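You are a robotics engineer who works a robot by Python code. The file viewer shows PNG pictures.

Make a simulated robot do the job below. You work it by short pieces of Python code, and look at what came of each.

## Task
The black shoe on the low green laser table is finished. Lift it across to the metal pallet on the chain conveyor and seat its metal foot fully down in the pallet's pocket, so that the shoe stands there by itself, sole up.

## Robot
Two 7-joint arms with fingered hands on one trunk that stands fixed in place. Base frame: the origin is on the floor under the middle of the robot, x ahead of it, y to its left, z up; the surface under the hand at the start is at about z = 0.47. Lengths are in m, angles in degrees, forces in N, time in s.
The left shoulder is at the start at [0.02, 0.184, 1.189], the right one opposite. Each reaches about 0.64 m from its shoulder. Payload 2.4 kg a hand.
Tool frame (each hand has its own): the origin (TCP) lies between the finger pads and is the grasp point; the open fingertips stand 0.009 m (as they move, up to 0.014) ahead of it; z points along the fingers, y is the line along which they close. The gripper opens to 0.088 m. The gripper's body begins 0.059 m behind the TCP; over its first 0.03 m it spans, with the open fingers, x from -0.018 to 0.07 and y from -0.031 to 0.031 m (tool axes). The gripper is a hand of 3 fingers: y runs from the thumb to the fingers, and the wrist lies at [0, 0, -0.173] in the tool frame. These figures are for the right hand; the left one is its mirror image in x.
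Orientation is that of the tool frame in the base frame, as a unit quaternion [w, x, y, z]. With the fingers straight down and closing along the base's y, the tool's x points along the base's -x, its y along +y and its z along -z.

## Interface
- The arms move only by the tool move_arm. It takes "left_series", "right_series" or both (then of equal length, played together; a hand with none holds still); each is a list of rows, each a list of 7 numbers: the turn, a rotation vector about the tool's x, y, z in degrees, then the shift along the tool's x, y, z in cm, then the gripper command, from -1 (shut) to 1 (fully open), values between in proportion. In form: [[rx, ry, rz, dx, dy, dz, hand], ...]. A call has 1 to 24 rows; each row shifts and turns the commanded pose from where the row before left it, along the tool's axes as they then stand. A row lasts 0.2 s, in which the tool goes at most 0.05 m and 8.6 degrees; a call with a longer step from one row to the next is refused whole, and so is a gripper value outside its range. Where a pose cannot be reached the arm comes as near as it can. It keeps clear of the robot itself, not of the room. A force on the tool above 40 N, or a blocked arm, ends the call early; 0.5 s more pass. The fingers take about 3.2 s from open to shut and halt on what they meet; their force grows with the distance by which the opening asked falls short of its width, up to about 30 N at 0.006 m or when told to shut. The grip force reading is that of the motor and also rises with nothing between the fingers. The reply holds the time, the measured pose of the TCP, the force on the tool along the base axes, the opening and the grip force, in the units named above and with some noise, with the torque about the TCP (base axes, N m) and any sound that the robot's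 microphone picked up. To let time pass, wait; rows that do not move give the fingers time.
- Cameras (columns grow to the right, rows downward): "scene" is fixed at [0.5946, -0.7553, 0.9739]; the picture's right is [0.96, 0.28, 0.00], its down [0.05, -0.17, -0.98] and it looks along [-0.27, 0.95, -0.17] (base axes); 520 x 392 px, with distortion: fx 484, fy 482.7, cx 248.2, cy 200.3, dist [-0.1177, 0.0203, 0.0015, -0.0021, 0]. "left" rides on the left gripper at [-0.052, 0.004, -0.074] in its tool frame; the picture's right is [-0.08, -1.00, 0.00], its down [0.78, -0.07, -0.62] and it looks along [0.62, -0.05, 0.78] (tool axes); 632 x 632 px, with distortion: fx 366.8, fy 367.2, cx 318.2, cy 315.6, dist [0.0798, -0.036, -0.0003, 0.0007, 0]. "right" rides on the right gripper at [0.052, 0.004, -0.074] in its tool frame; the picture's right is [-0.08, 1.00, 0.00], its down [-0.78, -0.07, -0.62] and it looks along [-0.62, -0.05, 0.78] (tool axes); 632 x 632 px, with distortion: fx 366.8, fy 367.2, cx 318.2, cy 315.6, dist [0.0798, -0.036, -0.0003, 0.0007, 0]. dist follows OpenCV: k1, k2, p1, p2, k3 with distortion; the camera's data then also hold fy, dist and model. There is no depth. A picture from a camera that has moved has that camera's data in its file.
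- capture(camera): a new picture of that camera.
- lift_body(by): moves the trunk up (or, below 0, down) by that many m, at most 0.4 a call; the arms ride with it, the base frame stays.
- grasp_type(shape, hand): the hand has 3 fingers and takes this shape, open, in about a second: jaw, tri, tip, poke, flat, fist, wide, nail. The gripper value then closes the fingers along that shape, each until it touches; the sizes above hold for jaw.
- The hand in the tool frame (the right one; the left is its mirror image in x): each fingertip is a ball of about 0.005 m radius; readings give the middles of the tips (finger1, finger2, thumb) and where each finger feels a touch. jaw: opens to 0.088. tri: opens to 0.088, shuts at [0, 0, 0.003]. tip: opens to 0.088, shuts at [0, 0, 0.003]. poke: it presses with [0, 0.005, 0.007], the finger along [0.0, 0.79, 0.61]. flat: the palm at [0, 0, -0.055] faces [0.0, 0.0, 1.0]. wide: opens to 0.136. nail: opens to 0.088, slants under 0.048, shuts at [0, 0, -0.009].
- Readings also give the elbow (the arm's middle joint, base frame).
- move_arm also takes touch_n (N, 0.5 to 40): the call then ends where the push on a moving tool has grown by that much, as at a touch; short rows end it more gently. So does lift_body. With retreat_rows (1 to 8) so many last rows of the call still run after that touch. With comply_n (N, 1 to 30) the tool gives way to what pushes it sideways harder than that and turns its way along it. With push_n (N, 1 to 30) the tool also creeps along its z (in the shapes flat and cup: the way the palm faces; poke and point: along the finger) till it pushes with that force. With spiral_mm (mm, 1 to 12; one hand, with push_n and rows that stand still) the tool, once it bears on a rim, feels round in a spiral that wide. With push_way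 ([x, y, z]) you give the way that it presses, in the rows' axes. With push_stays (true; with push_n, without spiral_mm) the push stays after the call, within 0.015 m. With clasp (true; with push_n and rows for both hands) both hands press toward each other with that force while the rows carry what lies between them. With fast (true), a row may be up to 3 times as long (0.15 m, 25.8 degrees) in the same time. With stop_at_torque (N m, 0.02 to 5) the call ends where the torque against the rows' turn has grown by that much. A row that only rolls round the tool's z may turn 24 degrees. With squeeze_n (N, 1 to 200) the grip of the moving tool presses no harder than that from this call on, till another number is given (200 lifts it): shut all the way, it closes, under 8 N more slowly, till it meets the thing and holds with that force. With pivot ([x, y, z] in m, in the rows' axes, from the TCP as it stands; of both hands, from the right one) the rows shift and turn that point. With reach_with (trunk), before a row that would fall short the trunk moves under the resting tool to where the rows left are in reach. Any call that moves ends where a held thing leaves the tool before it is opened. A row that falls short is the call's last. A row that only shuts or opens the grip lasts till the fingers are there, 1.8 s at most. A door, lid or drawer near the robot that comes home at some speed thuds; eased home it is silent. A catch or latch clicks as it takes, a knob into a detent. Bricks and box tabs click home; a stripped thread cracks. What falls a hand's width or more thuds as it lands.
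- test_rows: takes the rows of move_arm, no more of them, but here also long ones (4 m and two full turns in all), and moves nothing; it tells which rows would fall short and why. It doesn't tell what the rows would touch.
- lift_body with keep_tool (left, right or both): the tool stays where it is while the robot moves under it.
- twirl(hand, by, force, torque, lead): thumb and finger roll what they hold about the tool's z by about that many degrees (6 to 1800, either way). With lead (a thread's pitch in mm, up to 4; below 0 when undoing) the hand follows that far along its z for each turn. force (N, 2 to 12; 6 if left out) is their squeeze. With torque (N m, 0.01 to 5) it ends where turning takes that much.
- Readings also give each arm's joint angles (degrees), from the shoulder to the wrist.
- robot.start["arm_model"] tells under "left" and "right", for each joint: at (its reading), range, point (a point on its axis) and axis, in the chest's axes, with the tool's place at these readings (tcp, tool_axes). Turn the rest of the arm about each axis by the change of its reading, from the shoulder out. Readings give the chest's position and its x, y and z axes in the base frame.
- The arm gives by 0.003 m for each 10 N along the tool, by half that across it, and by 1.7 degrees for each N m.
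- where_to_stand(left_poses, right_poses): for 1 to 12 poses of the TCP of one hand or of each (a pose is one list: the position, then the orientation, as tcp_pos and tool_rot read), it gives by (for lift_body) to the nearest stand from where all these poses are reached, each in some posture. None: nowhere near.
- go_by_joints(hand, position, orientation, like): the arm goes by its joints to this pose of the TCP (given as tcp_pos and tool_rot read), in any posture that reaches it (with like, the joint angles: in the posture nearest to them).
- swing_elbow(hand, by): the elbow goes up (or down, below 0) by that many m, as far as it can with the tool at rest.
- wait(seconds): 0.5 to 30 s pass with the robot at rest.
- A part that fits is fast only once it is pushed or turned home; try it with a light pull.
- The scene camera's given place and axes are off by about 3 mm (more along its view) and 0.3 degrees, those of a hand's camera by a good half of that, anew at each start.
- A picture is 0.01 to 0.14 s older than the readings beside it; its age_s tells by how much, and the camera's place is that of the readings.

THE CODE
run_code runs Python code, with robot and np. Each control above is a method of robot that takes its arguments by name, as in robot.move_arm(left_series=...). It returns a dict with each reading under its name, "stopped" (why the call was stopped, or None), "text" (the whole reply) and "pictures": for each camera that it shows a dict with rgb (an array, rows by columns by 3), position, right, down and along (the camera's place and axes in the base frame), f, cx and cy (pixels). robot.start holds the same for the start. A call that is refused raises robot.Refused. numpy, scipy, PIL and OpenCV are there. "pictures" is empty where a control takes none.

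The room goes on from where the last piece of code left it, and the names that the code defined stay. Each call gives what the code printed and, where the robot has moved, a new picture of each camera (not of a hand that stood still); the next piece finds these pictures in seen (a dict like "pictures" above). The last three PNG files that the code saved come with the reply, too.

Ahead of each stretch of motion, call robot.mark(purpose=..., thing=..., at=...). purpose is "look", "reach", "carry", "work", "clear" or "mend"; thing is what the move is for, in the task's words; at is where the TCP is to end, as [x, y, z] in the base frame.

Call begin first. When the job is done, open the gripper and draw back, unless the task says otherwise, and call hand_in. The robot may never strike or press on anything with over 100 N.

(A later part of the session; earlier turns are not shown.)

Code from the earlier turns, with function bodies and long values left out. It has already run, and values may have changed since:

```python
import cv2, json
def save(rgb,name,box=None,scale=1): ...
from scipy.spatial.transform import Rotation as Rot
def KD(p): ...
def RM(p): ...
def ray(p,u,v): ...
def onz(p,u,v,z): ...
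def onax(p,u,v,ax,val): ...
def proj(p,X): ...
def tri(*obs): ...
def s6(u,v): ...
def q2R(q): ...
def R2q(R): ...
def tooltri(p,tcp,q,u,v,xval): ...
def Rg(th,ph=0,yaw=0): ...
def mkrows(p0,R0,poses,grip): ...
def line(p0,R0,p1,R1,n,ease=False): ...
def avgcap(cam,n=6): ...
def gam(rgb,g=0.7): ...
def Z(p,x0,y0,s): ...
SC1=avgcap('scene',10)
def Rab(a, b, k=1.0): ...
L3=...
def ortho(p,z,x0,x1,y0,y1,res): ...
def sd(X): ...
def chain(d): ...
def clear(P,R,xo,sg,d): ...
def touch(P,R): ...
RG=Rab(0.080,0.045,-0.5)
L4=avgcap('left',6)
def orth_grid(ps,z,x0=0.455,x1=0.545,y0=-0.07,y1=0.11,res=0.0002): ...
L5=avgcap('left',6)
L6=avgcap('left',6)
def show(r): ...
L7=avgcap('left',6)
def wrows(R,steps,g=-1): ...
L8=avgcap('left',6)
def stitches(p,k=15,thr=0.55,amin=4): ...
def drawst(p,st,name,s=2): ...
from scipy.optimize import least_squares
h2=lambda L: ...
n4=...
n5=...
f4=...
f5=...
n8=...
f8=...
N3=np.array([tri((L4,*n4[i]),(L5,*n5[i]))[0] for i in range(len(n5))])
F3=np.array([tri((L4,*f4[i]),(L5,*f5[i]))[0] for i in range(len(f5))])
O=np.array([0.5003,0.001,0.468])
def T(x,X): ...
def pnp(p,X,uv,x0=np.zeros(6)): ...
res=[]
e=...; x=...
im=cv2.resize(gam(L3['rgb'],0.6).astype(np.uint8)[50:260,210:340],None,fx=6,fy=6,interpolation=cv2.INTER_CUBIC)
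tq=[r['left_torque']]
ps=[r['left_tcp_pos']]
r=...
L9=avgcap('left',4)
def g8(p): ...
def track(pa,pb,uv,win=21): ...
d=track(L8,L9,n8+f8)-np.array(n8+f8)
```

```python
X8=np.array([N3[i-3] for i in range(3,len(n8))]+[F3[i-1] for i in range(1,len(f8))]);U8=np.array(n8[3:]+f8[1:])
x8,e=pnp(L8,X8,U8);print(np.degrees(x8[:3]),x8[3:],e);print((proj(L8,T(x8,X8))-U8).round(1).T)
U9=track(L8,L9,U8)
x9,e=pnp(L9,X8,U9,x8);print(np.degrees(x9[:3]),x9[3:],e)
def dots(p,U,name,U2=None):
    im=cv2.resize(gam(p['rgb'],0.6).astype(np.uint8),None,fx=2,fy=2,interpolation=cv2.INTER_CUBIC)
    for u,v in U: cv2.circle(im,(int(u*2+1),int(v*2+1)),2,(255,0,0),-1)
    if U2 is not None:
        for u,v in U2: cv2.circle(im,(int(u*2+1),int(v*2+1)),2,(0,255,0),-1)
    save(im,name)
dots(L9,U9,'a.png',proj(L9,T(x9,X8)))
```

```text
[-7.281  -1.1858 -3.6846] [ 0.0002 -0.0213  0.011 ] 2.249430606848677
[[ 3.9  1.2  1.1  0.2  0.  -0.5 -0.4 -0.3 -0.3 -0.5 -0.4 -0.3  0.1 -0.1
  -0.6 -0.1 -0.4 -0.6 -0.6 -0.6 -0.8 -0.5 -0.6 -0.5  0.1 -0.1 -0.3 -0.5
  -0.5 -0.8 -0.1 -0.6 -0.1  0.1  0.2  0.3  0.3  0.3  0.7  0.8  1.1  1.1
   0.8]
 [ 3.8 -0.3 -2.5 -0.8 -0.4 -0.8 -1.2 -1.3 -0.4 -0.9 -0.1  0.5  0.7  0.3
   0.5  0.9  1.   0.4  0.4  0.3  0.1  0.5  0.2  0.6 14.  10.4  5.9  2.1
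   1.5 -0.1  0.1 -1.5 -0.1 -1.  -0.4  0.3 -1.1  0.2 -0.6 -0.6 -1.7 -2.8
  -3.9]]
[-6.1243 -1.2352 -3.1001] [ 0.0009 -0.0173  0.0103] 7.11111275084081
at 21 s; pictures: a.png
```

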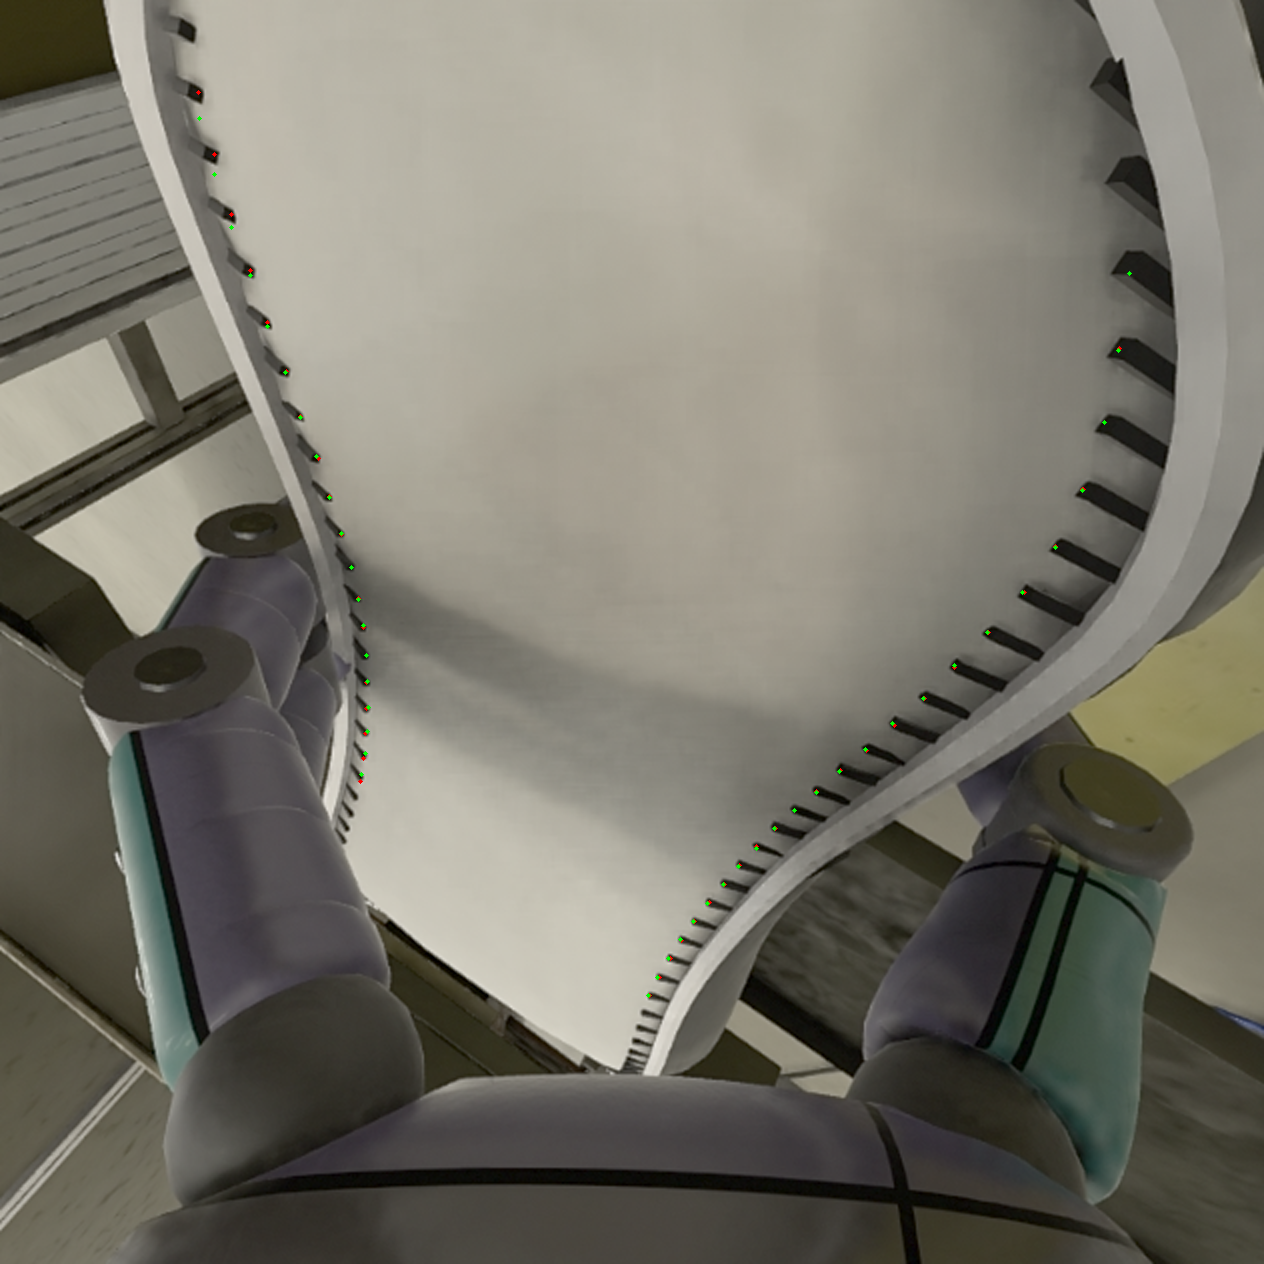

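```python
c6=lambda L:[(210+u/6-.5,50+v/6-.5) for u,v in L]
n3=c6([(567,293),(580,329),(593,367),(602,408),(609,450),(613,494),(614,540),(614,587),(612,634),(609,685),(606,736),(603,789),(599,843),(594,897),(589,953),(583,1010),(577,1066),(571,1123),(565,1180),(557,1236)])
f3=c6([(153,349),(150,388),(150,432),(151,476),(154,521),(157,568),(160,618),(164,668),(167,720),(170,773),(172,827),(173,882),(172,936),(170,991),(167,1046),(162,1100),(155,1154),(147,1207)])
nN=len(N3);X0=np.vstack([N3,F3])
idx8=list(range(0,len(n8)-3))+[nN+i for i in range(len(f8)-1)]
good9=np.linalg.norm(proj(L9,T(x9,X8))-U9,axis=1)<15
obs=[(L3,list(range(len(n3)))+[nN+i for i in range(len(f3))],np.array(n3+f3),np.zeros(6),True),
     (L4,list(range(nN))+[nN+i for i in range(len(F3))],np.array(n4[:nN]+f4[:len(F3)]),np.zeros(6),True),
     (L5,list(range(len(X0))),np.array(n5+f5),np.zeros(6),True),
     (L8,idx8,U8,x8,False),(L9,list(np.array(idx8)[good9]),U9[good9],x9,False)]
def fun(v):
    X=v[:X0.size].reshape(-1,3);o=[]
    for k,(p,ix,U,_,fixed) in enumerate(obs):
        x=v[X0.size+6*k:X0.size+6*k+6]
        w=np.clip(np.linalg.norm(X0[ix]-p['position'],axis=1)/0.06,0,1)[:,None]/0.4
        o.append(((proj(p,T(x,X[ix]))-U)*w).ravel())
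        if fixed: o+= [x[:3]/np.radians(0.15),(T(x,p['position'])-p['position'])/0.0007]
    return np.concatenate(o)
s=least_squares(fun,np.concatenate([X0.ravel()]+[o[3] for o in obs]),x_scale=0.001,loss='soft_l1')
XS=s.x[:X0.size].reshape(-1,3);xs=s.x[X0.size:].reshape(-1,6)
print(np.sqrt(np.mean(s.fun**2)))
for x,o in zip(xs,obs): print(np.degrees(x[:3]),x[3:],T(x,o[0]['position'])-o[0]['position'])
print(XS[[0,5,10,15,18,20,23,24,30,34,36,38,40]])
ref=[L9,xs[4].copy()]
def camT(p): return np.array(p['position']),Rot.from_matrix(RM(p))
def shoe(p,update=False):
    pa,xa=ref;Ua=proj(pa,T(xa,XS));Ub=track(pa,p,Ua)
    ca,Ra=camT(pa);cb,Rb=camT(p);D=Rb*Ra.inv()
    x0=np.concatenate([(D*Rot.from_rotvec(xa[:3])).as_rotvec(),D.apply(O+xa[3:]-ca)+cb-O])
    ok=(Ua[:,1]>12)&(Ua[:,1]<525)
    x,e=pnp(p,XS[ok],Ub[ok],x0);ok&=np.linalg.norm(proj(p,T(x,XS))-Ub,axis=1)<2
    x,e=pnp(p,XS[ok],Ub[ok],x)
    if update: ref[:]=[p,x]
    print('rot',np.degrees(x[:3]).round(2),'foot',(O+x[3:]).round(4),'cam in shoe',(Rot.from_rotvec(x[:3]).inv().apply(cb-O-x[3:])).round(4),'n',ok.sum(),'rms',round(e,2))
    return x
shoe(L9)
for i in range(3):
    r=robot.wait(seconds=0.6);p=avgcap('left',3);x=shoe(p);print(r['time_s'],r['left_torque'],T(x,[0.499,0.012,0.643]))
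```

```text
0.5662690803781316
[-0.107  -0.0698  0.0044] [ 0.0005 -0.0012 -0.    ] [ 0.0001 -0.0005 -0.    ]
[-0.029  -0.0187 -0.0297] [-0.0003  0.0005 -0.    ] [-0.0004  0.0007 -0.    ]
[0.0885 0.0956 0.0001] [-0.0001  0.0003  0.0001] [ 0.0003 -0.0001  0.    ]
[-6.8184 -1.4721 -3.378 ] [ 0.0017 -0.0194  0.0104] [-0.0071  0.011   0.0148]
[-5.6637 -1.3352 -2.7364] [ 0.0017 -0.0155  0.0097] [-0.0061  0.0096  0.0136]
[[ 0.4808 -0.0524  0.666 ]
 [ 0.4753 -0.039   0.6663]
 [ 0.4746 -0.0201  0.6663]
 [ 0.4747  0.0055  0.6667]
 [ 0.4744  0.0225  0.669 ]
 [ 0.474   0.0344  0.6716]
 [ 0.4726  0.0532  0.6764]
 [ 0.5226 -0.042   0.6659]
 [ 0.5234 -0.0198  0.6658]
 [ 0.5231  0.      0.6661]
 [ 0.5234  0.0112  0.667 ]
 [ 0.5238  0.0227  0.6688]
 [ 0.524   0.0342  0.6716]]
rot [-5.66 -1.34 -2.74] foot [ 0.502  -0.0145  0.4777] cam in shoe [-0.0159 -0.0657  0.2251] n 43 rms 0.0
rot [-5.46 -1.29 -2.64] foot [ 0.5019 -0.0139  0.4776] cam in shoe [-0.0161 -0.0656  0.2254] n 43 rms 0.06
22.0 [-0.12, 0.03, -0.01] [0.4976 0.0138 0.6507]
rot [-5.63 -1.26 -2.75] foot [ 0.5018 -0.0144  0.4777] cam in shoe [-0.016  -0.0657  0.2251] n 43 rms 0.05
22.6 [-0.13, 0.02, -0.01] [0.4976 0.0138 0.6507]
rot [-5.71 -1.32 -2.77] foot [ 0.502  -0.0146  0.4777] cam in shoe [-0.0159 -0.0658  0.225 ] n 43 rms 0.05
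23.2 [-0.09, 0.04, -0.01] [0.4976 0.0138 0.6507]
at 23 s; pictures: scene
```

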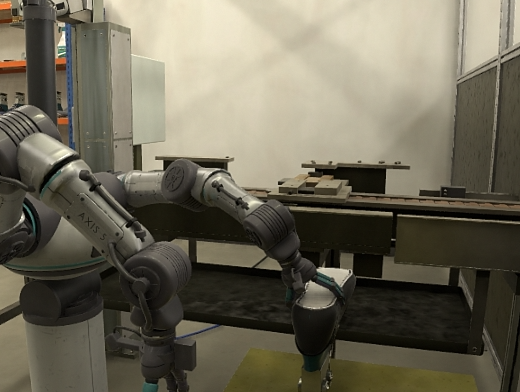

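```python
def smooth(p0,R0,p1,R1,n):
    rv=(R0.inv()*R1).as_rotvec();out=[]
    for i in range(1,n+1):
        t=0.5-0.5*np.cos(np.pi*i/n)
        out.append((np.array(p0)+(np.array(p1)-np.array(p0))*t,R0*Rot.from_rotvec(rv*t)))
    return out
def wdist(P,R,zs): return np.linalg.norm(np.array(P)-R.apply([0,0,0.173])-[0.0207,0.1845,zs])
pm=np.array(r['left_tcp_pos']);Rc=RG
Rn=Rot.from_rotvec([4.5,0.6,3.3],degrees=True)*Rc
print(wdist([0.395,0.582,0.947],Rn,1.105),wdist(pm+[-0.006,0.018,0.01],Rn,0.793))
r=robot.move_arm(left_series=mkrows(pm,Rc,smooth(pm,Rc,pm+[-0.006,0.018,0.01],Rn,8),-1));show(r);Rc=Rn
p=avgcap('left',3);x=shoe(p);print(T(x,[0.499,0.012,0.643])-r['left_tcp_pos'])
```

```text
0.45039604480784234 0.45312499205674994
stopped None
time_s 25.7
left_tcp_pos [0.4926, 0.0298, 0.6668]
left_tool_rot [0.054, 0.615, 0.733, 0.286]
left_contact_force [0.3, 0.5, -14.7]
left_torque [-0.18, -0.01, 0.03]
left_gripper_width 0.0653
left_grip_force 30.4
left_fingertips [[-0.0088, 0.0379, 0.0042], [0.008, 0.0393, 0.0053], [0.0004, -0.0398, 0.0025]]
left_touch [[-0.0064, 0.0374, -0.0127], [0.0071, 0.0398, -0.0033], [0.0002, -0.0362, 0.0039]]
left_joint angles [109.9, -20.4, 30.6, 37.0, -58.4, -69.0, 57.5]
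left_elbow [0.2331, 0.0894, 0.8452]
chest position [0.0018, 0.0007, 0.7926]
rot [-2.9  -5.91 -1.3 ] foot [0.5136 0.0099 0.4893] cam in shoe [-0.0111 -0.0685  0.226 ] n 7 rms 0.14
[ 0.0021  0.0002 -0.0044]
at 26 s; pictures: scene, left
```

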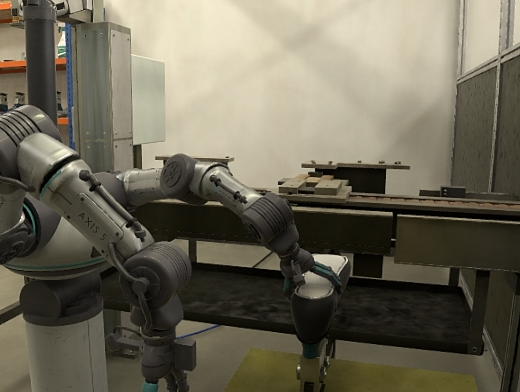

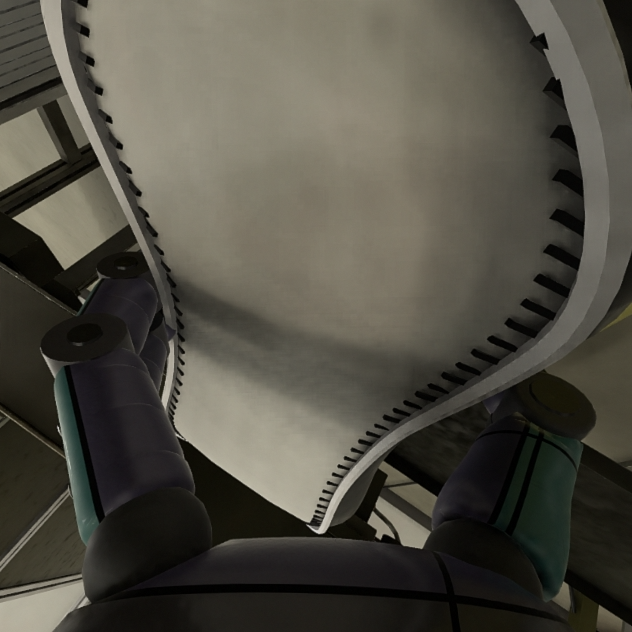

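```python
def M4(R,t): M=np.eye(4);M[:3,:3]=R;M[:3,3]=t;return M
def x2M(x): R=Rot.from_rotvec(x[:3]).as_matrix();return M4(R,O+x[3:]-R@O)
def M2x(M): return np.concatenate([Rot.from_matrix(M[:3,:3]).as_rotvec(),M[:3,:3]@O+M[:3,3]-O])
def camM(p): return M4(Rot.from_matrix(RM(p)).as_matrix(),p['position'])
from scipy.linalg import expm,logm
C9=np.linalg.inv(camM(L9))@x2M(xs[4]);C8=np.linalg.inv(camM(L8))@x2M(xs[3]);TW=np.real(logm(C8@np.linalg.inv(C9)))
REFS=[(L9,xs[4]),(L8,xs[3]),(L5,xs[2])]
def shoe(p,quiet=False):
    best=None;gb=g8(p)
    for pa,xa in REFS:
        Ua=proj(pa,T(xa,XS));Ca=np.linalg.inv(camM(pa))@x2M(xa);ga=g8(pa)
        for k in np.arange(-3,4.1,0.5):
            x=M2x(camM(p)@expm(k*TW)@Ca);n=0
            for it in range(2):
                U0=proj(p,T(x,XS));ok=(Ua[:,1]>12)&(Ua[:,1]<525)&(U0[:,1]>12)&(U0[:,1]<525)
                if ok.sum()<10: n=0;break
                H,_=cv2.findHomography(Ua[ok&(XS[:,1]<0.02)],U0[ok&(XS[:,1]<0.02)]);gw=cv2.warpPerspective(ga,H,(632,632),flags=cv2.INTER_CUBIC)
                Uw=cv2.perspectiveTransform(Ua[:,None].astype(np.float32),H)
                Ub,st,er=cv2.calcOpticalFlowPyrLK(gw,gb,Uw,U0[:,None].astype(np.float32),winSize=(19,19),maxLevel=1 if it==0 else 0,flags=cv2.OPTFLOW_USE_INITIAL_FLOW);Ub=Ub[:,0].astype(float)
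                x,e=pnp(p,XS[ok],Ub[ok],x);d=np.linalg.norm(proj(p,T(x,XS))-Ub,axis=1);n=np.sum(np.exp(-(d[ok]/0.8)**2))
            if best is None or n>best[0]: best=(n,x)
            if best[0]>36: break
        if best[0]>36: break
    n,x=best;cb=np.array(p['position'])
    if not quiet: print('rot',np.degrees(x[:3]).round(2),'foot',(O+x[3:]).round(4),'cam in shoe',(Rot.from_rotvec(x[:3]).inv().apply(cb-O-x[3:])).round(4),'score',round(n,1))
    return x
L10=p;x=shoe(p);print(T(x,[0.499,0.012,0.643])-r['left_tcp_pos'])
dots(p,proj(p,T(x,XS)),'a.png')
shoe(L6);shoe(L7)
```

```text
rot [-2.93 -0.42 -0.55] foot [0.4945 0.0095 0.4906] cam in shoe [-0.0146 -0.0677  0.2223] score 38.4
[-0.0005 -0.0003 -0.002 ]
rot [0.1 0.1 0. ] foot [0.5    0.0017 0.4687] cam in shoe [-0.0217 -0.0599  0.2291] score 39.5
rot [ 0.13 -0.4   0.21] foot [0.4996 0.0023 0.4675] cam in shoe [-0.021  -0.06    0.2302] score 38.2
at 26 s; pictures: a.png
```

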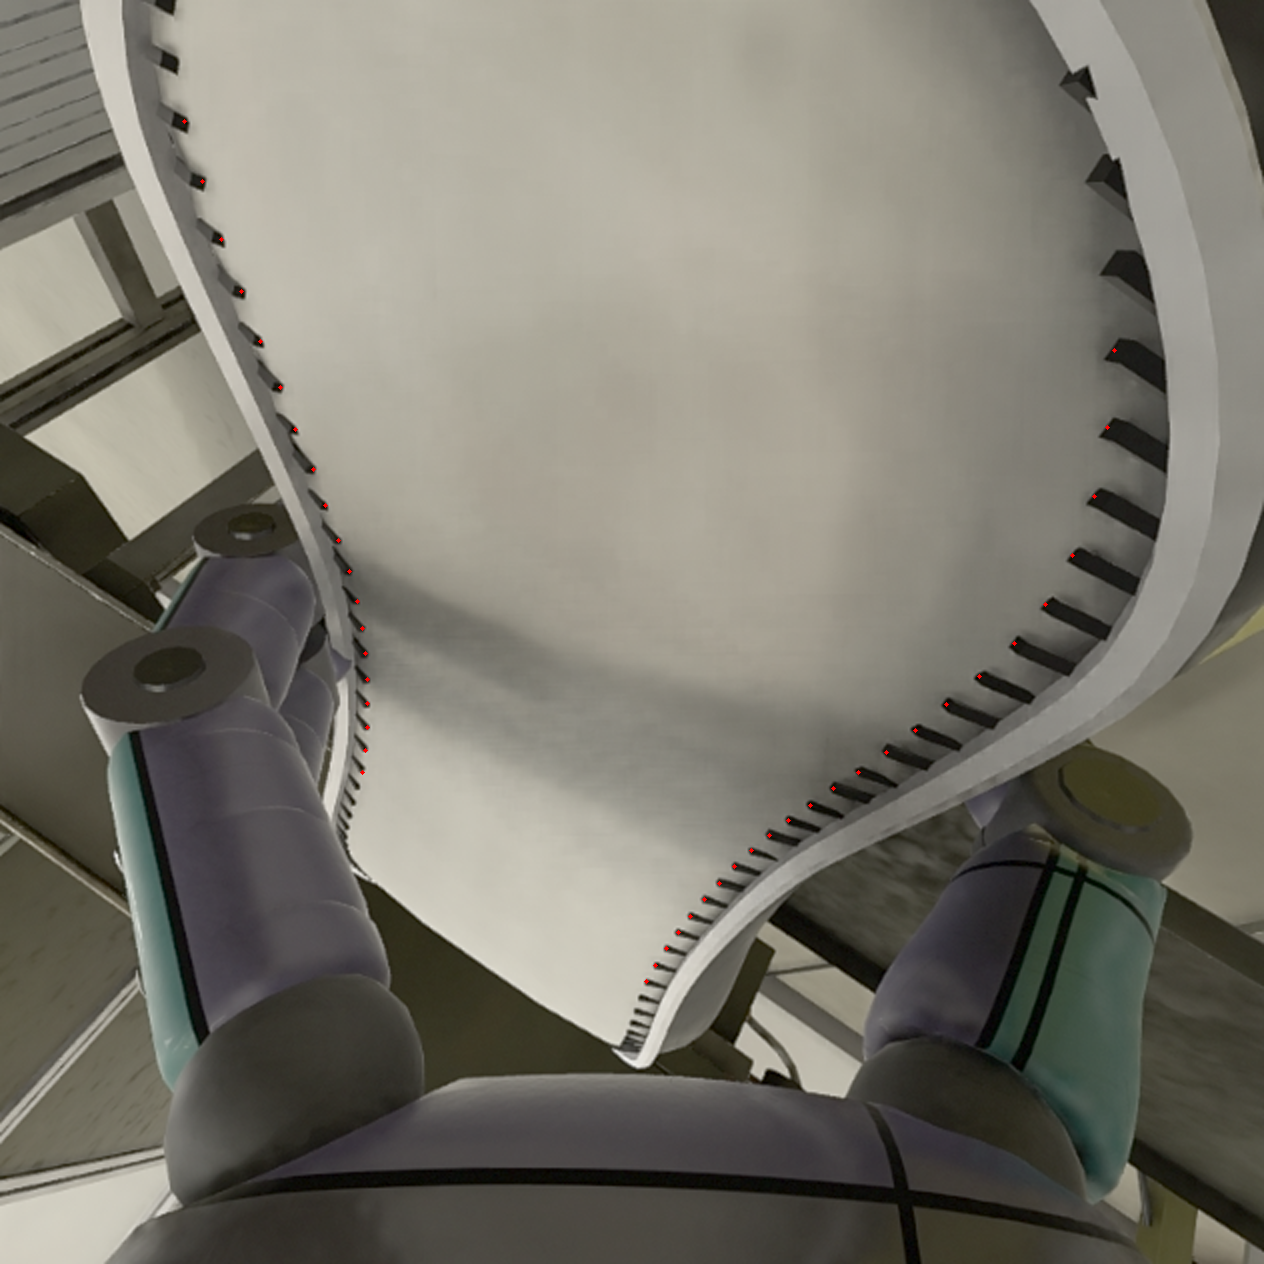

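```python
REFS.insert(0,(L10,x))
pm=np.array(r['left_tcp_pos'])
print(robot.test_rows(left_series=mkrows(pm,Rc,line(pm,Rc,[0.3937,0.578,0.67],Rc,12)+[(np.array([0.3937,0.586,0.63]),Rc)],-1))['text'])
r=robot.lift_body(by=0.32);show(r)
p=avgcap('left',3);x=shoe(p);print(T(x,[0.499,0.012,0.643])-r['left_tcp_pos'])
SC11=avgcap('scene',8);x11=x
save(gam(SC11['rgb'],0.55),'a.png',(250,20,400,210),6)
```

```text
every row is in reach
left fingertips at the last pose, as now bent (base frame): [[0.431, 0.583, 0.643], [0.429, 0.598, 0.648], [0.361, 0.584, 0.608]]
stopped None
time_s 29.8
left_tcp_pos [0.4942, 0.0309, 0.9863]
left_tool_rot [0.053, 0.615, 0.733, 0.286]
left_contact_force [1.4, -0.3, -14.3]
left_torque [-0.15, -0.04, 0.0]
left_gripper_width 0.0653
left_grip_force 30.2
left_fingertips [[-0.0088, 0.0379, 0.0042], [0.008, 0.0393, 0.0053], [0.0004, -0.0398, 0.0025]]
left_touch [[-0.0071, 0.0371, -0.0131], [0.008, 0.039, -0.0024], [0.0003, -0.0364, 0.004]]
left_joint angles [109.5, -19.3, 33.7, 37.7, -62.0, -69.8, 58.4]
left_elbow [0.237, 0.0916, 1.1661]
chest position [0.0005, 0.001, 1.1156]
rot [-3.15 -0.53 -0.72] foot [0.4939 0.0099 0.8116] cam in shoe [-0.0146 -0.068   0.222 ] score 37.3
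[-0.003  -0.0004 -0.0006]
at 30 s; pictures: scene, right, left, a.png
```

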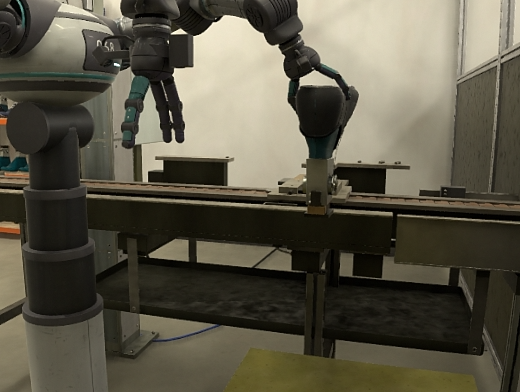

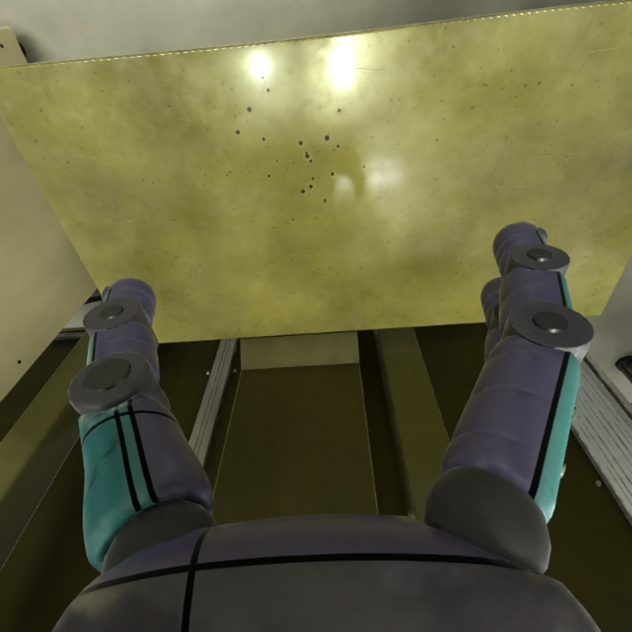

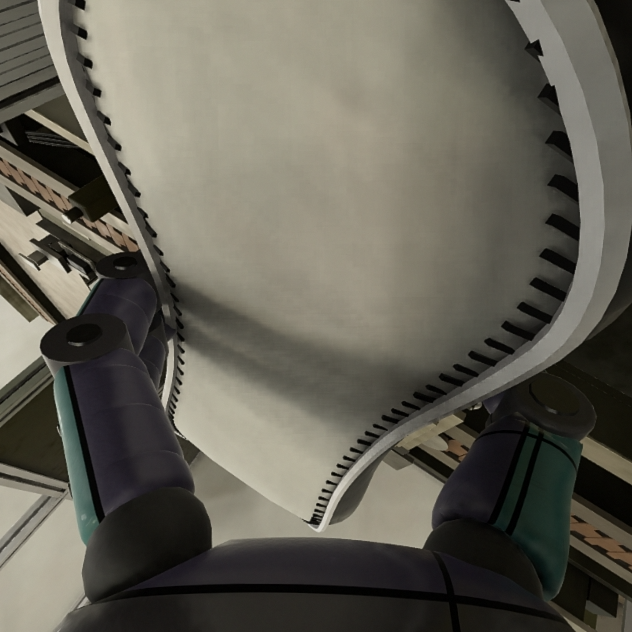

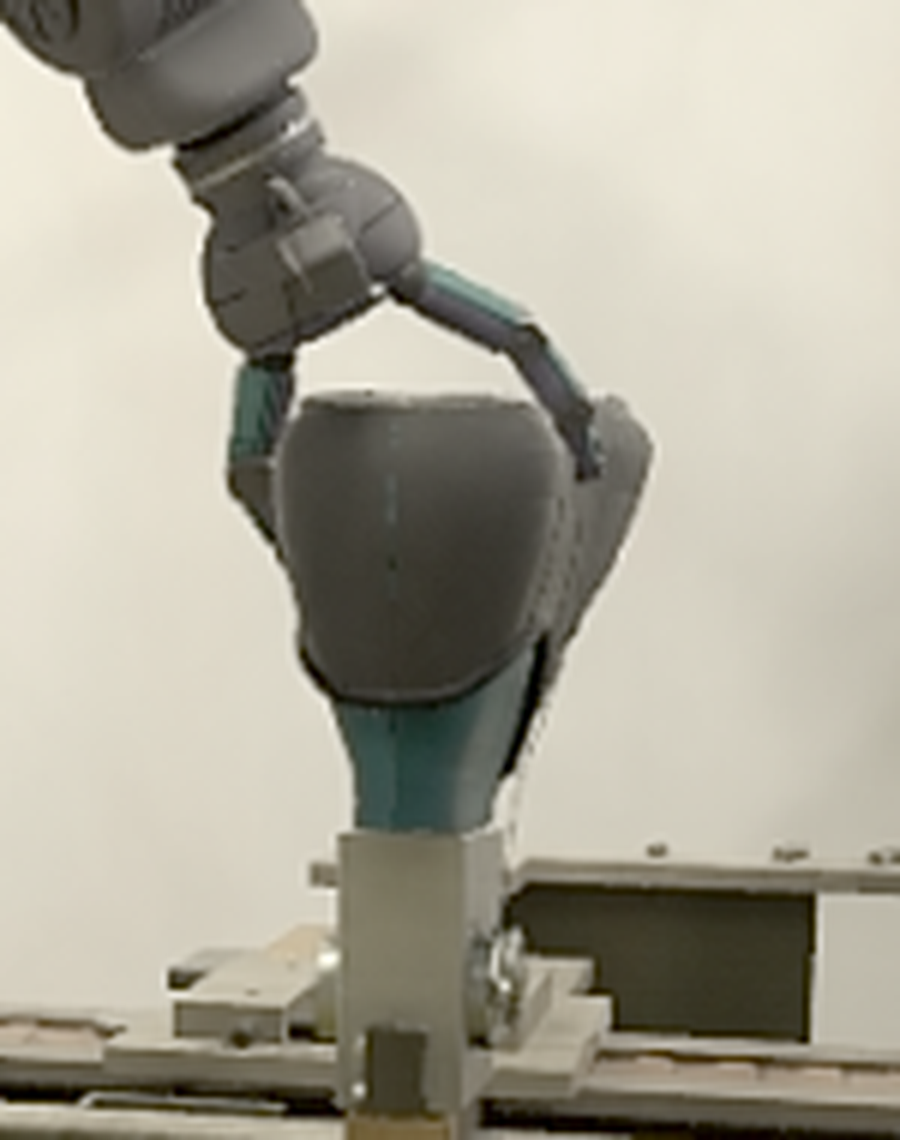

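```python
FOOT=np.array([[sx*0.018,sy*0.032,0] for sx,sy in((-1,-1),(1,-1),(1,1),(-1,1))])+O
def over(p,pts,box,s,name,g=0.55):
    x0,y0,x1,y1=box
    im=cv2.resize(gam(p['rgb'],g).astype(np.uint8)[y0:y1,x0:x1],None,fx=s,fy=s,interpolation=cv2.INTER_CUBIC)
    for u,v in proj(p,pts): cv2.circle(im,(int((u-x0+.5)*s),int((v-y0+.5)*s)),3,(255,0,0),-1)
    save(im,name)
over(SC11,T(x11,FOOT),(290,150,350,225),14,'a.png')
```

```text
at 30 s; pictures: a.png
```

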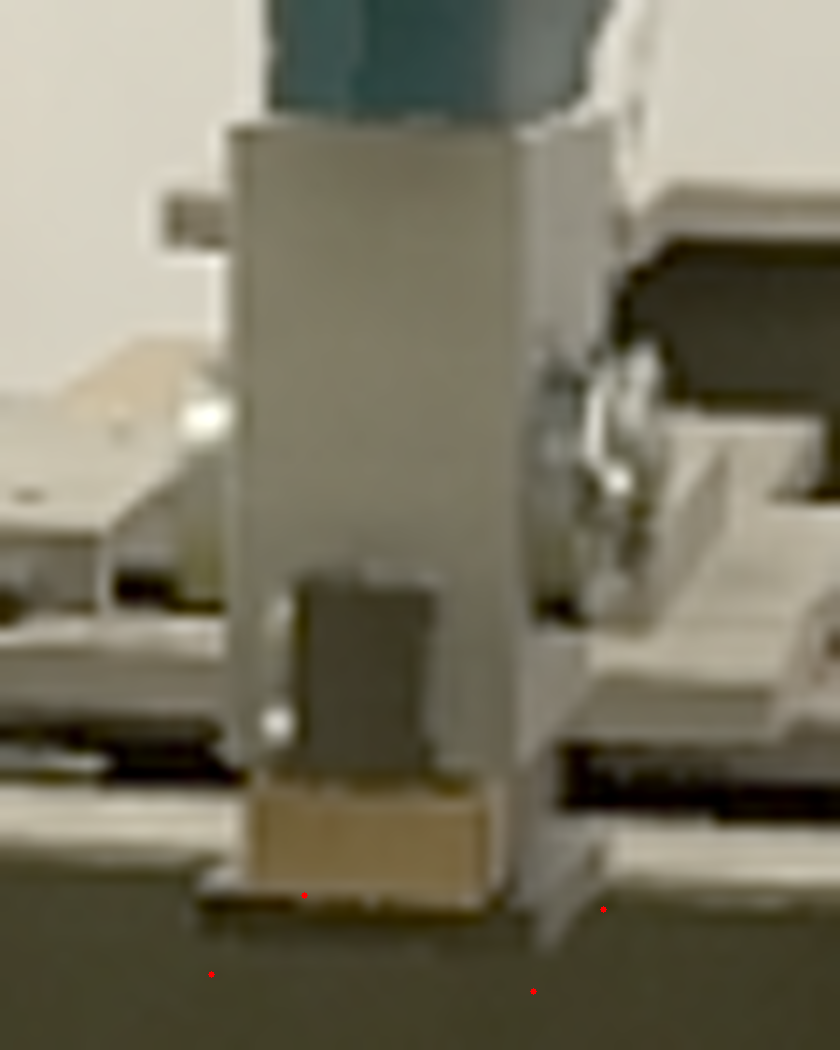

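```python
pm=np.array(r['left_tcp_pos']);dP=np.array([0.3956-0.4939+0.001,0.557-0.0099,-0.010])
Rn=Rot.from_rotvec([0,0.4,0.3],degrees=True)*Rc;rv=(Rc.inv()*Rn).as_rotvec()
poses=[]
for i in range(1,25):
    t=i/24;u=10*t**3-15*t**4+6*t**5
    poses.append((pm+dP*[u,u,0]+[0,0,0.012*np.sin(np.pi*t)**2+dP[2]*t**6],Rc*Rot.from_rotvec(rv*u)))
r=robot.move_arm(left_series=mkrows(pm,Rc,poses,-1));show(r);Rc=Rn
p=avgcap('left',3);x=shoe(p);print(T(x,[0.499,0.012,0.643])-r['left_tcp_pos'])
SC12=avgcap('scene',10);x12=x;L12=p
over(SC12,T(x,FOOT),(285,145,345,205),16,'a.png')
over(SC1,T(x,FOOT),(285,145,345,205),16,'b.png')
```

```text
stopped None
time_s 35.7
left_tcp_pos [0.3953, 0.577, 0.978]
left_tool_rot [0.053, 0.616, 0.733, 0.284]
left_contact_force [0.2, 0.0, -14.7]
left_torque [-0.16, 0.03, -0.01]
left_gripper_width 0.0653
left_grip_force 29.9
left_fingertips [[-0.0088, 0.0379, 0.0042], [0.008, 0.0393, 0.0053], [0.0004, -0.0398, 0.0025]]
left_touch [[-0.0072, 0.037, -0.0114], [0.0083, 0.0376, -0.0023], [-0.0005, -0.0372, 0.0032]]
left_joint angles [121.7, 59.4, 20.5, 43.8, -55.3, -42.5, -17.1]
left_elbow [0.1407, 0.3829, 1.1619]
chest position [0.0006, 0.0018, 1.1131]
rot [-4.01 -0.24 -1.02] foot [0.3946 0.5527 0.8013] cam in shoe [-0.0142 -0.0685  0.2213] score 29.2
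[-0.0024 -0.0011 -0.0029]
at 36 s; pictures: scene, left, a.png, b.png
```

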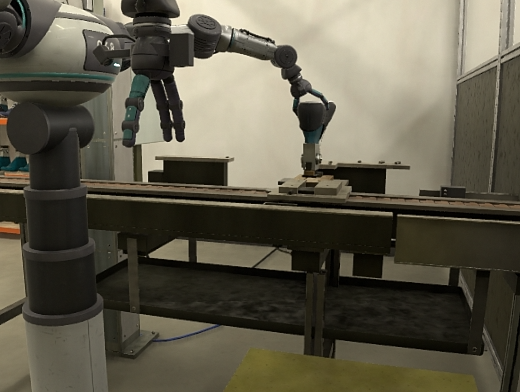

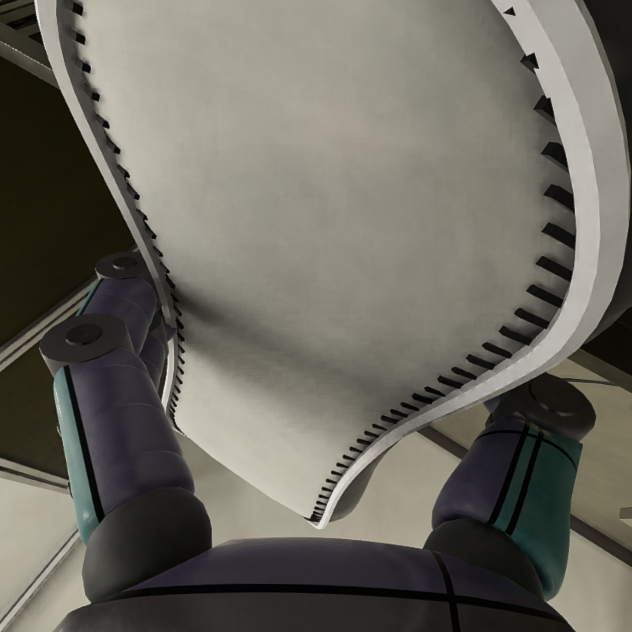

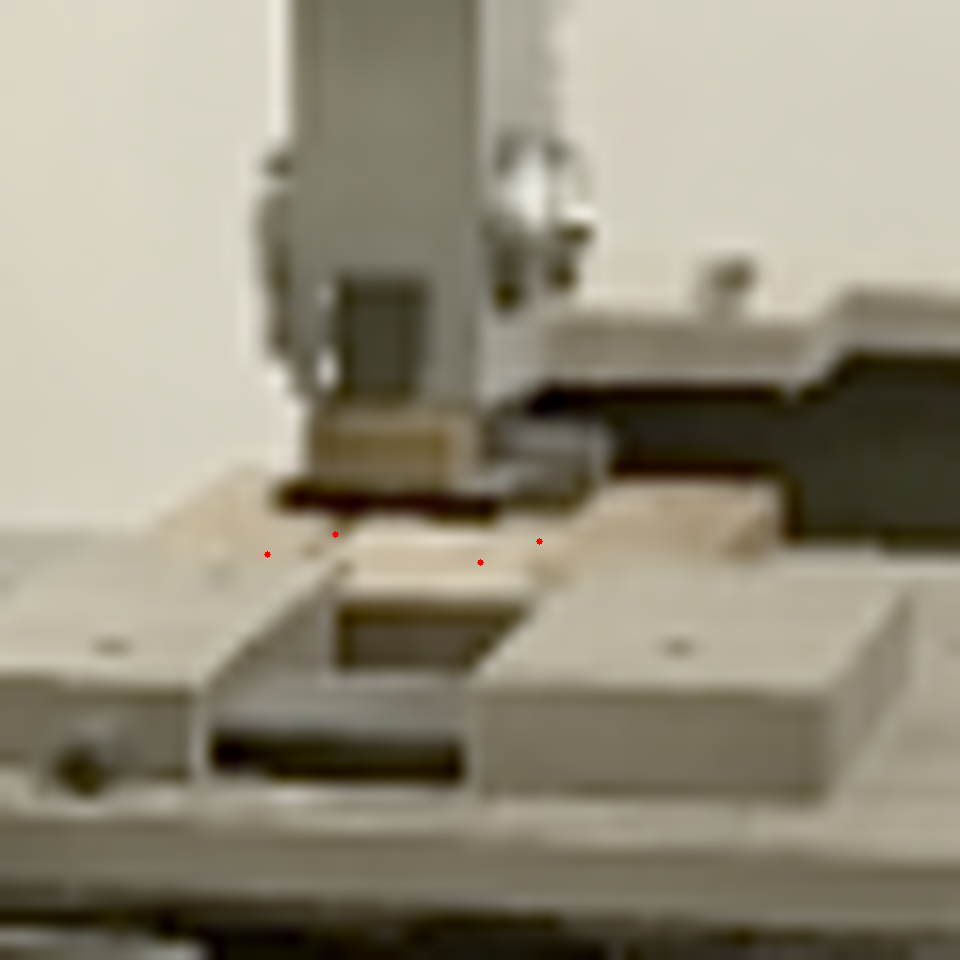

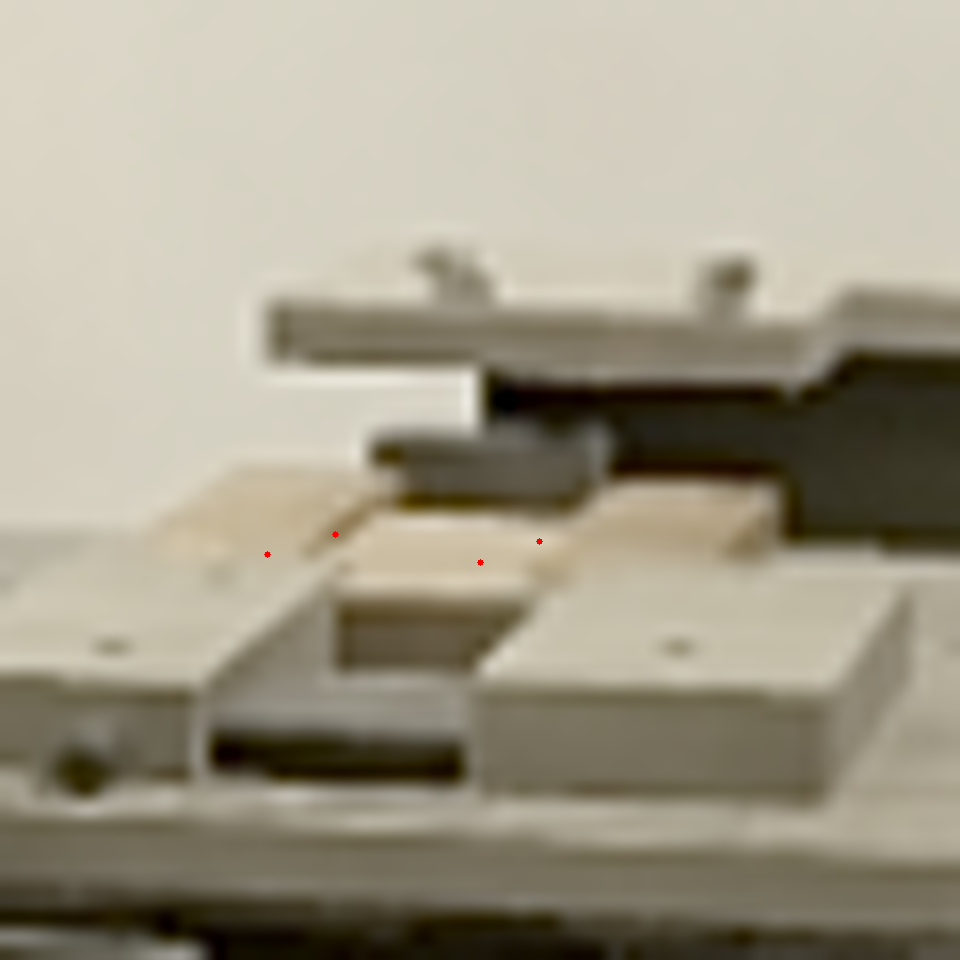

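```python
REFS.insert(0,(L12,x12))
s16=Z(SC12,285,145,16)
for n,uv,y in [('footL',(277,511),0.521),('footR',(497,522),0.521),('tanL',(307,450),0.521),('tanR',(456,455),0.521),('Ljaw near top',(197,688),0.466),('Rjaw near top',(472,688),0.475),('darkL',(210,775),0.472),('darkR',(466,783),0.472),('darktop',(340,741),0.472),('stopLtop',(335,600),0.596),('stopLbot',(335,670),0.596),('jaw far?',(528,607),0.56)]:
    print(n,onax(*s16(*uv),1,y))
g=np.asarray(SC12['rgb']).mean(2)
np.set_printoptions(linewidth=200)
print(np.arange(295,322));print(g[170:197,295:322].round().astype(int))
r=robot.wait(seconds=0.5);p=avgcap('left',3);x=shoe(p);print(r['left_torque'],r['left_tcp_pos'])
```

```text
footL [0.3774 0.521  0.811 ]
footR [0.4146 0.521  0.8105]
tanL [0.3823 0.521  0.8215]
tanR [0.4074 0.521  0.8215]
Ljaw near top [0.3742 0.466  0.7887]
Rjaw near top [0.4176 0.475  0.7892]
darkL [0.3755 0.472  0.7735]
darkR [0.4174 0.472  0.7741]
darktop [0.3968 0.472  0.7801]
stopLtop [0.3754 0.596  0.7858]
stopLbot [0.3756 0.596  0.7732]
jaw far? [0.4147 0.56   0.791 ]
[295 296 297 298 299 300 301 302 303 304 305 306 307 308 309 310 311 312 313 314 315 316 317 318 319 320 321]
[[173 174 174 174 174 174 175 183 172  63  25  26  31  30  30  40  53  47  46  44  50  22  13   0   0   1   1]
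 [173 173 174 174 174 174 174 180 165  49  33  45  52  53  55  58  62  59  67  52  23  26  29  26  24  24  15]
 [173 173 174 173 173 174 174 182 153  42  26  32  33  37  39  38  39  38  61  58  22  28  45  56  55  55  44]
 [173 173 174 175 175 176 180 188 149  45  29  33  35  39  40  41  42  39  60  53  21  23  34  37  37  37  35]
 [173 174 175 174 153 142 150 154 110  42  35  38  39  41  43  45  45  43  65  63  54  70  58  49  35  30  23]
 [175 176 164 144 139 145 122  47  11   8  13  13  17  22  30  24  23  23  47  66  66  61  31  25  26  27  18]
 [176 155 140 138 132 137 108  31   5   6   3   2   2   4   4   4   3   2   4   4   3  15  17  16  19  19  49]
 [137 136 136 131 129 134 131 114 102  97  62  23  40  74  74  74  48  23  20  18  17  66  86  78  70  76 111]
 [138 142 135 134 127 130 133 136 136 124  96  82 151 159 157 161 165 163 154 146 130 133 136 131 132 121 112]
 [136 141 138 145 131 129 130 132 123  91 119 141 148 144 143 145 146 146 138 131 136 147 142 129 128 118 116]
 [136 138 133 117 120 132 132 133 138 145 123  82 138 143 143 143 142 141 141 141 145 145 131 100 100 108 122]
 [139 137 131 119 123 135 135 138 146 123  77 102 144 151 147 146 146 154 160 157 155 150 139 106  96 109 129]
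 [139 136 135 135 133 134 138 133  95  69  57  50  50  52  51  53  56  64  70  70  68  72  76  93 128 131 131]
 [141 140 138 140 140 144 130  87  52  51  58  10  11  13  13  15  18  18  19  18  20  20  36 102 133 131 131]
 [132 132 131 134 139 128  79  50  48  55  52  11  17  20  20  21  24  24  24  22  20  31 104 133 134 132 133]
 [132 130 132 140 124  53  44  49  50  56  50  10  16  19  19  20  24  24  24  17  23 112 138 134 131 131 132]
 [134 133 141 121  58  47  51  55  52  54  50  14  18  21  22  22  24  24  21  26 106 122 121 128 128 128 128]
 [108 106 115  60  53  57  64  73  74  74  87  69  77  76  81  75  72  62  52  75  99  94  94  98  95  93  98]
 [ 37  35  61  54  61  71  78  77  76  75  74  72  70  66  63  59  57  59  59  63  59  56  56  55  53  53  52]
 [ 42  42  67  57  65  74  78  79  78  78  77  75  73  69  64  62  59  59  59  66  59  57  58  58  56  57  57]
 [ 43  43  70  30  29  33  38  43  42  40  44  49  54  53  54  55  54  53  58  68  56  56  58  57  56  57  57]
 [ 43  42  75   5   1   3   5   7   6   7   7  11  15  16  18  20  19  19  20  57  54  54  54  54  55  55  55]
 [ 41  41  76   4   1   2   2   2   4   5   5   6   6   7   7   7   6   6   5  54  54  53  51  52  53  54  54]
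 [ 27  27  70  42  29  32  20   7   6   5   4   4   4   5   5   5   5   4   5  50  50  50  50  49  50  50  51]
 [102  85  86  90  96  98 101 118 120 102  89  77  75  75  76  71  62  49  58  71  49  57  52  53  55  48  42]
 [103  89  90  97  96  91  91 101 105  93  88  80  81  80  80  81  81  83  91  91  87 105 104 103 102 101 100]
 [ 48  52  62  69  70  67  69  79  88  92  96  99 103  97  94  93  93  88  89  90  95 100  96  96  98  99  98]]
rot [-4.   -0.23 -0.98] foot [0.3945 0.5532 0.8008] cam in shoe [-0.0142 -0.0685  0.2213] score 42.7
[-0.14, 0.0, -0.02] [0.3953, 0.5775, 0.9775]
at 36 s; pictures: scene
```

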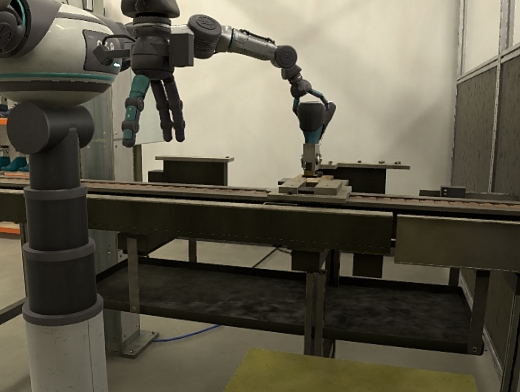

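```python
def step(d,rot=(0,0,0),n=4,still=2,**kw):
    global r,Rc,x,pL,pS
    pm=np.array(r['left_tcp_pos']);Rn=Rot.from_rotvec(rot,degrees=True)*Rc
    r=robot.move_arm(left_series=mkrows(pm,Rc,smooth(pm,Rc,pm+d,Rn,n),-1)+[[0,0,0,0,0,0,-1]]*still,**kw);show(r)
    Rc=Rn if r['stopped'] is None else q2R(r['left_tool_rot'])
    pL=avgcap('left',3);x=shoe(pL);REFS.insert(0,(pL,x));del REFS[3:-3]
    pS=avgcap('scene',10);over(pS,T(x,FOOT)+[0.0014,0,0.007],(285,145,345,205),16,'a.png')
step([-0.0004,0.003,-0.0255],(1,0,0.6),n=7,touch_n=4)
```

```text
stopped None
time_s 38.2
left_tcp_pos [0.3956, 0.5804, 0.951]
left_tool_rot [0.046, 0.611, 0.736, 0.289]
left_contact_force [0.1, -0.5, -14.5]
left_mean force [0.06, 0.04, -14.54]
left_torque [-0.12, 0.0, -0.02]
left_gripper_width 0.0653
left_grip_force 29.9
left_fingertips [[-0.0088, 0.0379, 0.0042], [0.008, 0.0393, 0.0053], [0.0004, -0.0398, 0.0025]]
left_touch [[-0.0074, 0.037, -0.0132], [0.0083, 0.0381, -0.0015], [0.0006, -0.0373, 0.0038]]
left_joint angles [115.7, 59.0, 21.2, 42.7, -53.6, -38.2, -16.3]
left_elbow [0.1462, 0.3829, 1.1474]
chest position [0.0005, 0.0018, 1.1131]
rot [-3.45 -0.24 -0.3 ] foot [0.3961 0.5588 0.7755] cam in shoe [-0.014  -0.0687  0.2209] score 42.3
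at 38 s; pictures: scene, left, a.png
```

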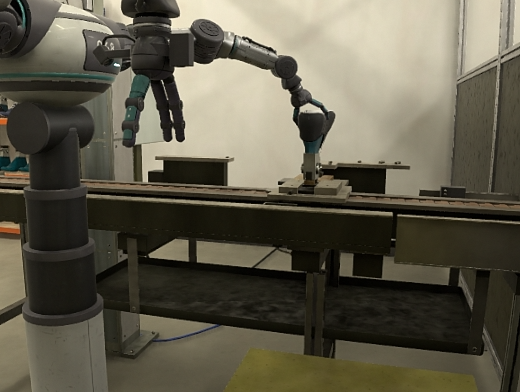

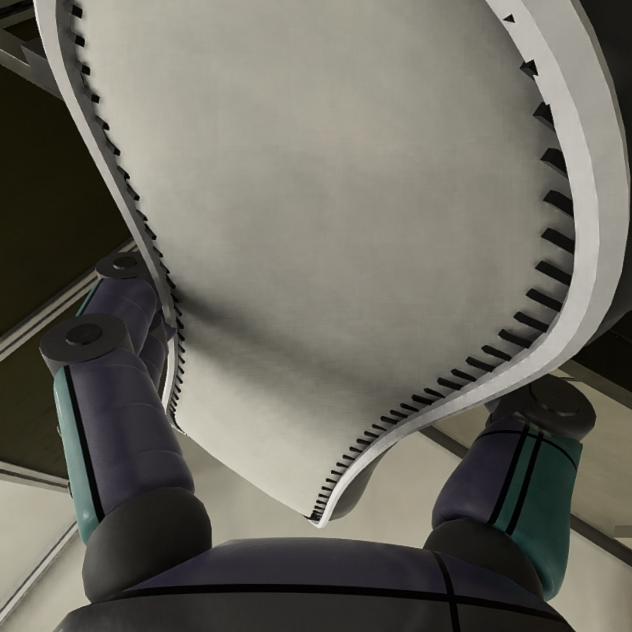

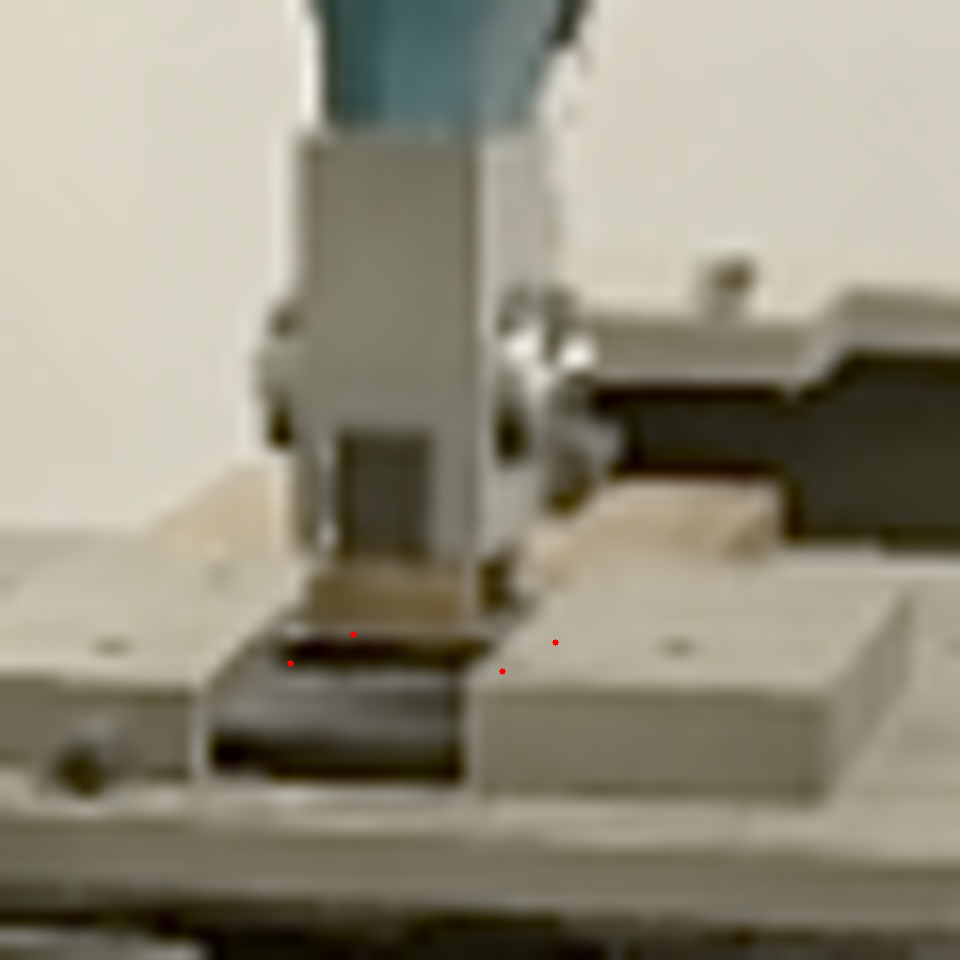

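```python
step([-0.0003,0.008,0],n=5)
```

```text
stopped None
time_s 39.7
left_tcp_pos [0.3946, 0.5862, 0.9514]
left_tool_rot [0.046, 0.611, 0.736, 0.289]
left_contact_force [0.0, 0.8, -14.9]
left_mean force [-0.27, 0.15, -14.98]
left_torque [-0.1, -0.01, 0.0]
left_gripper_width 0.0653
left_grip_force 29.6
left_fingertips [[-0.0088, 0.0379, 0.0042], [0.008, 0.0393, 0.0053], [0.0004, -0.0398, 0.0025]]
left_touch [[-0.0066, 0.0371, -0.0119], [0.0074, 0.0377, -0.0024], [-0.0002, -0.0369, 0.0037]]
left_joint angles [111.9, 58.7, 24.3, 37.8, -50.5, -39.7, -20.6]
left_elbow [0.1533, 0.3828, 1.1423]
chest position [0.0005, 0.0019, 1.1131]
rot [-3.51 -0.26 -0.31] foot [0.3944 0.5657 0.775 ] cam in shoe [-0.014  -0.0688  0.2209] score 42.6
at 40 s; pictures: scene, left, a.png
```

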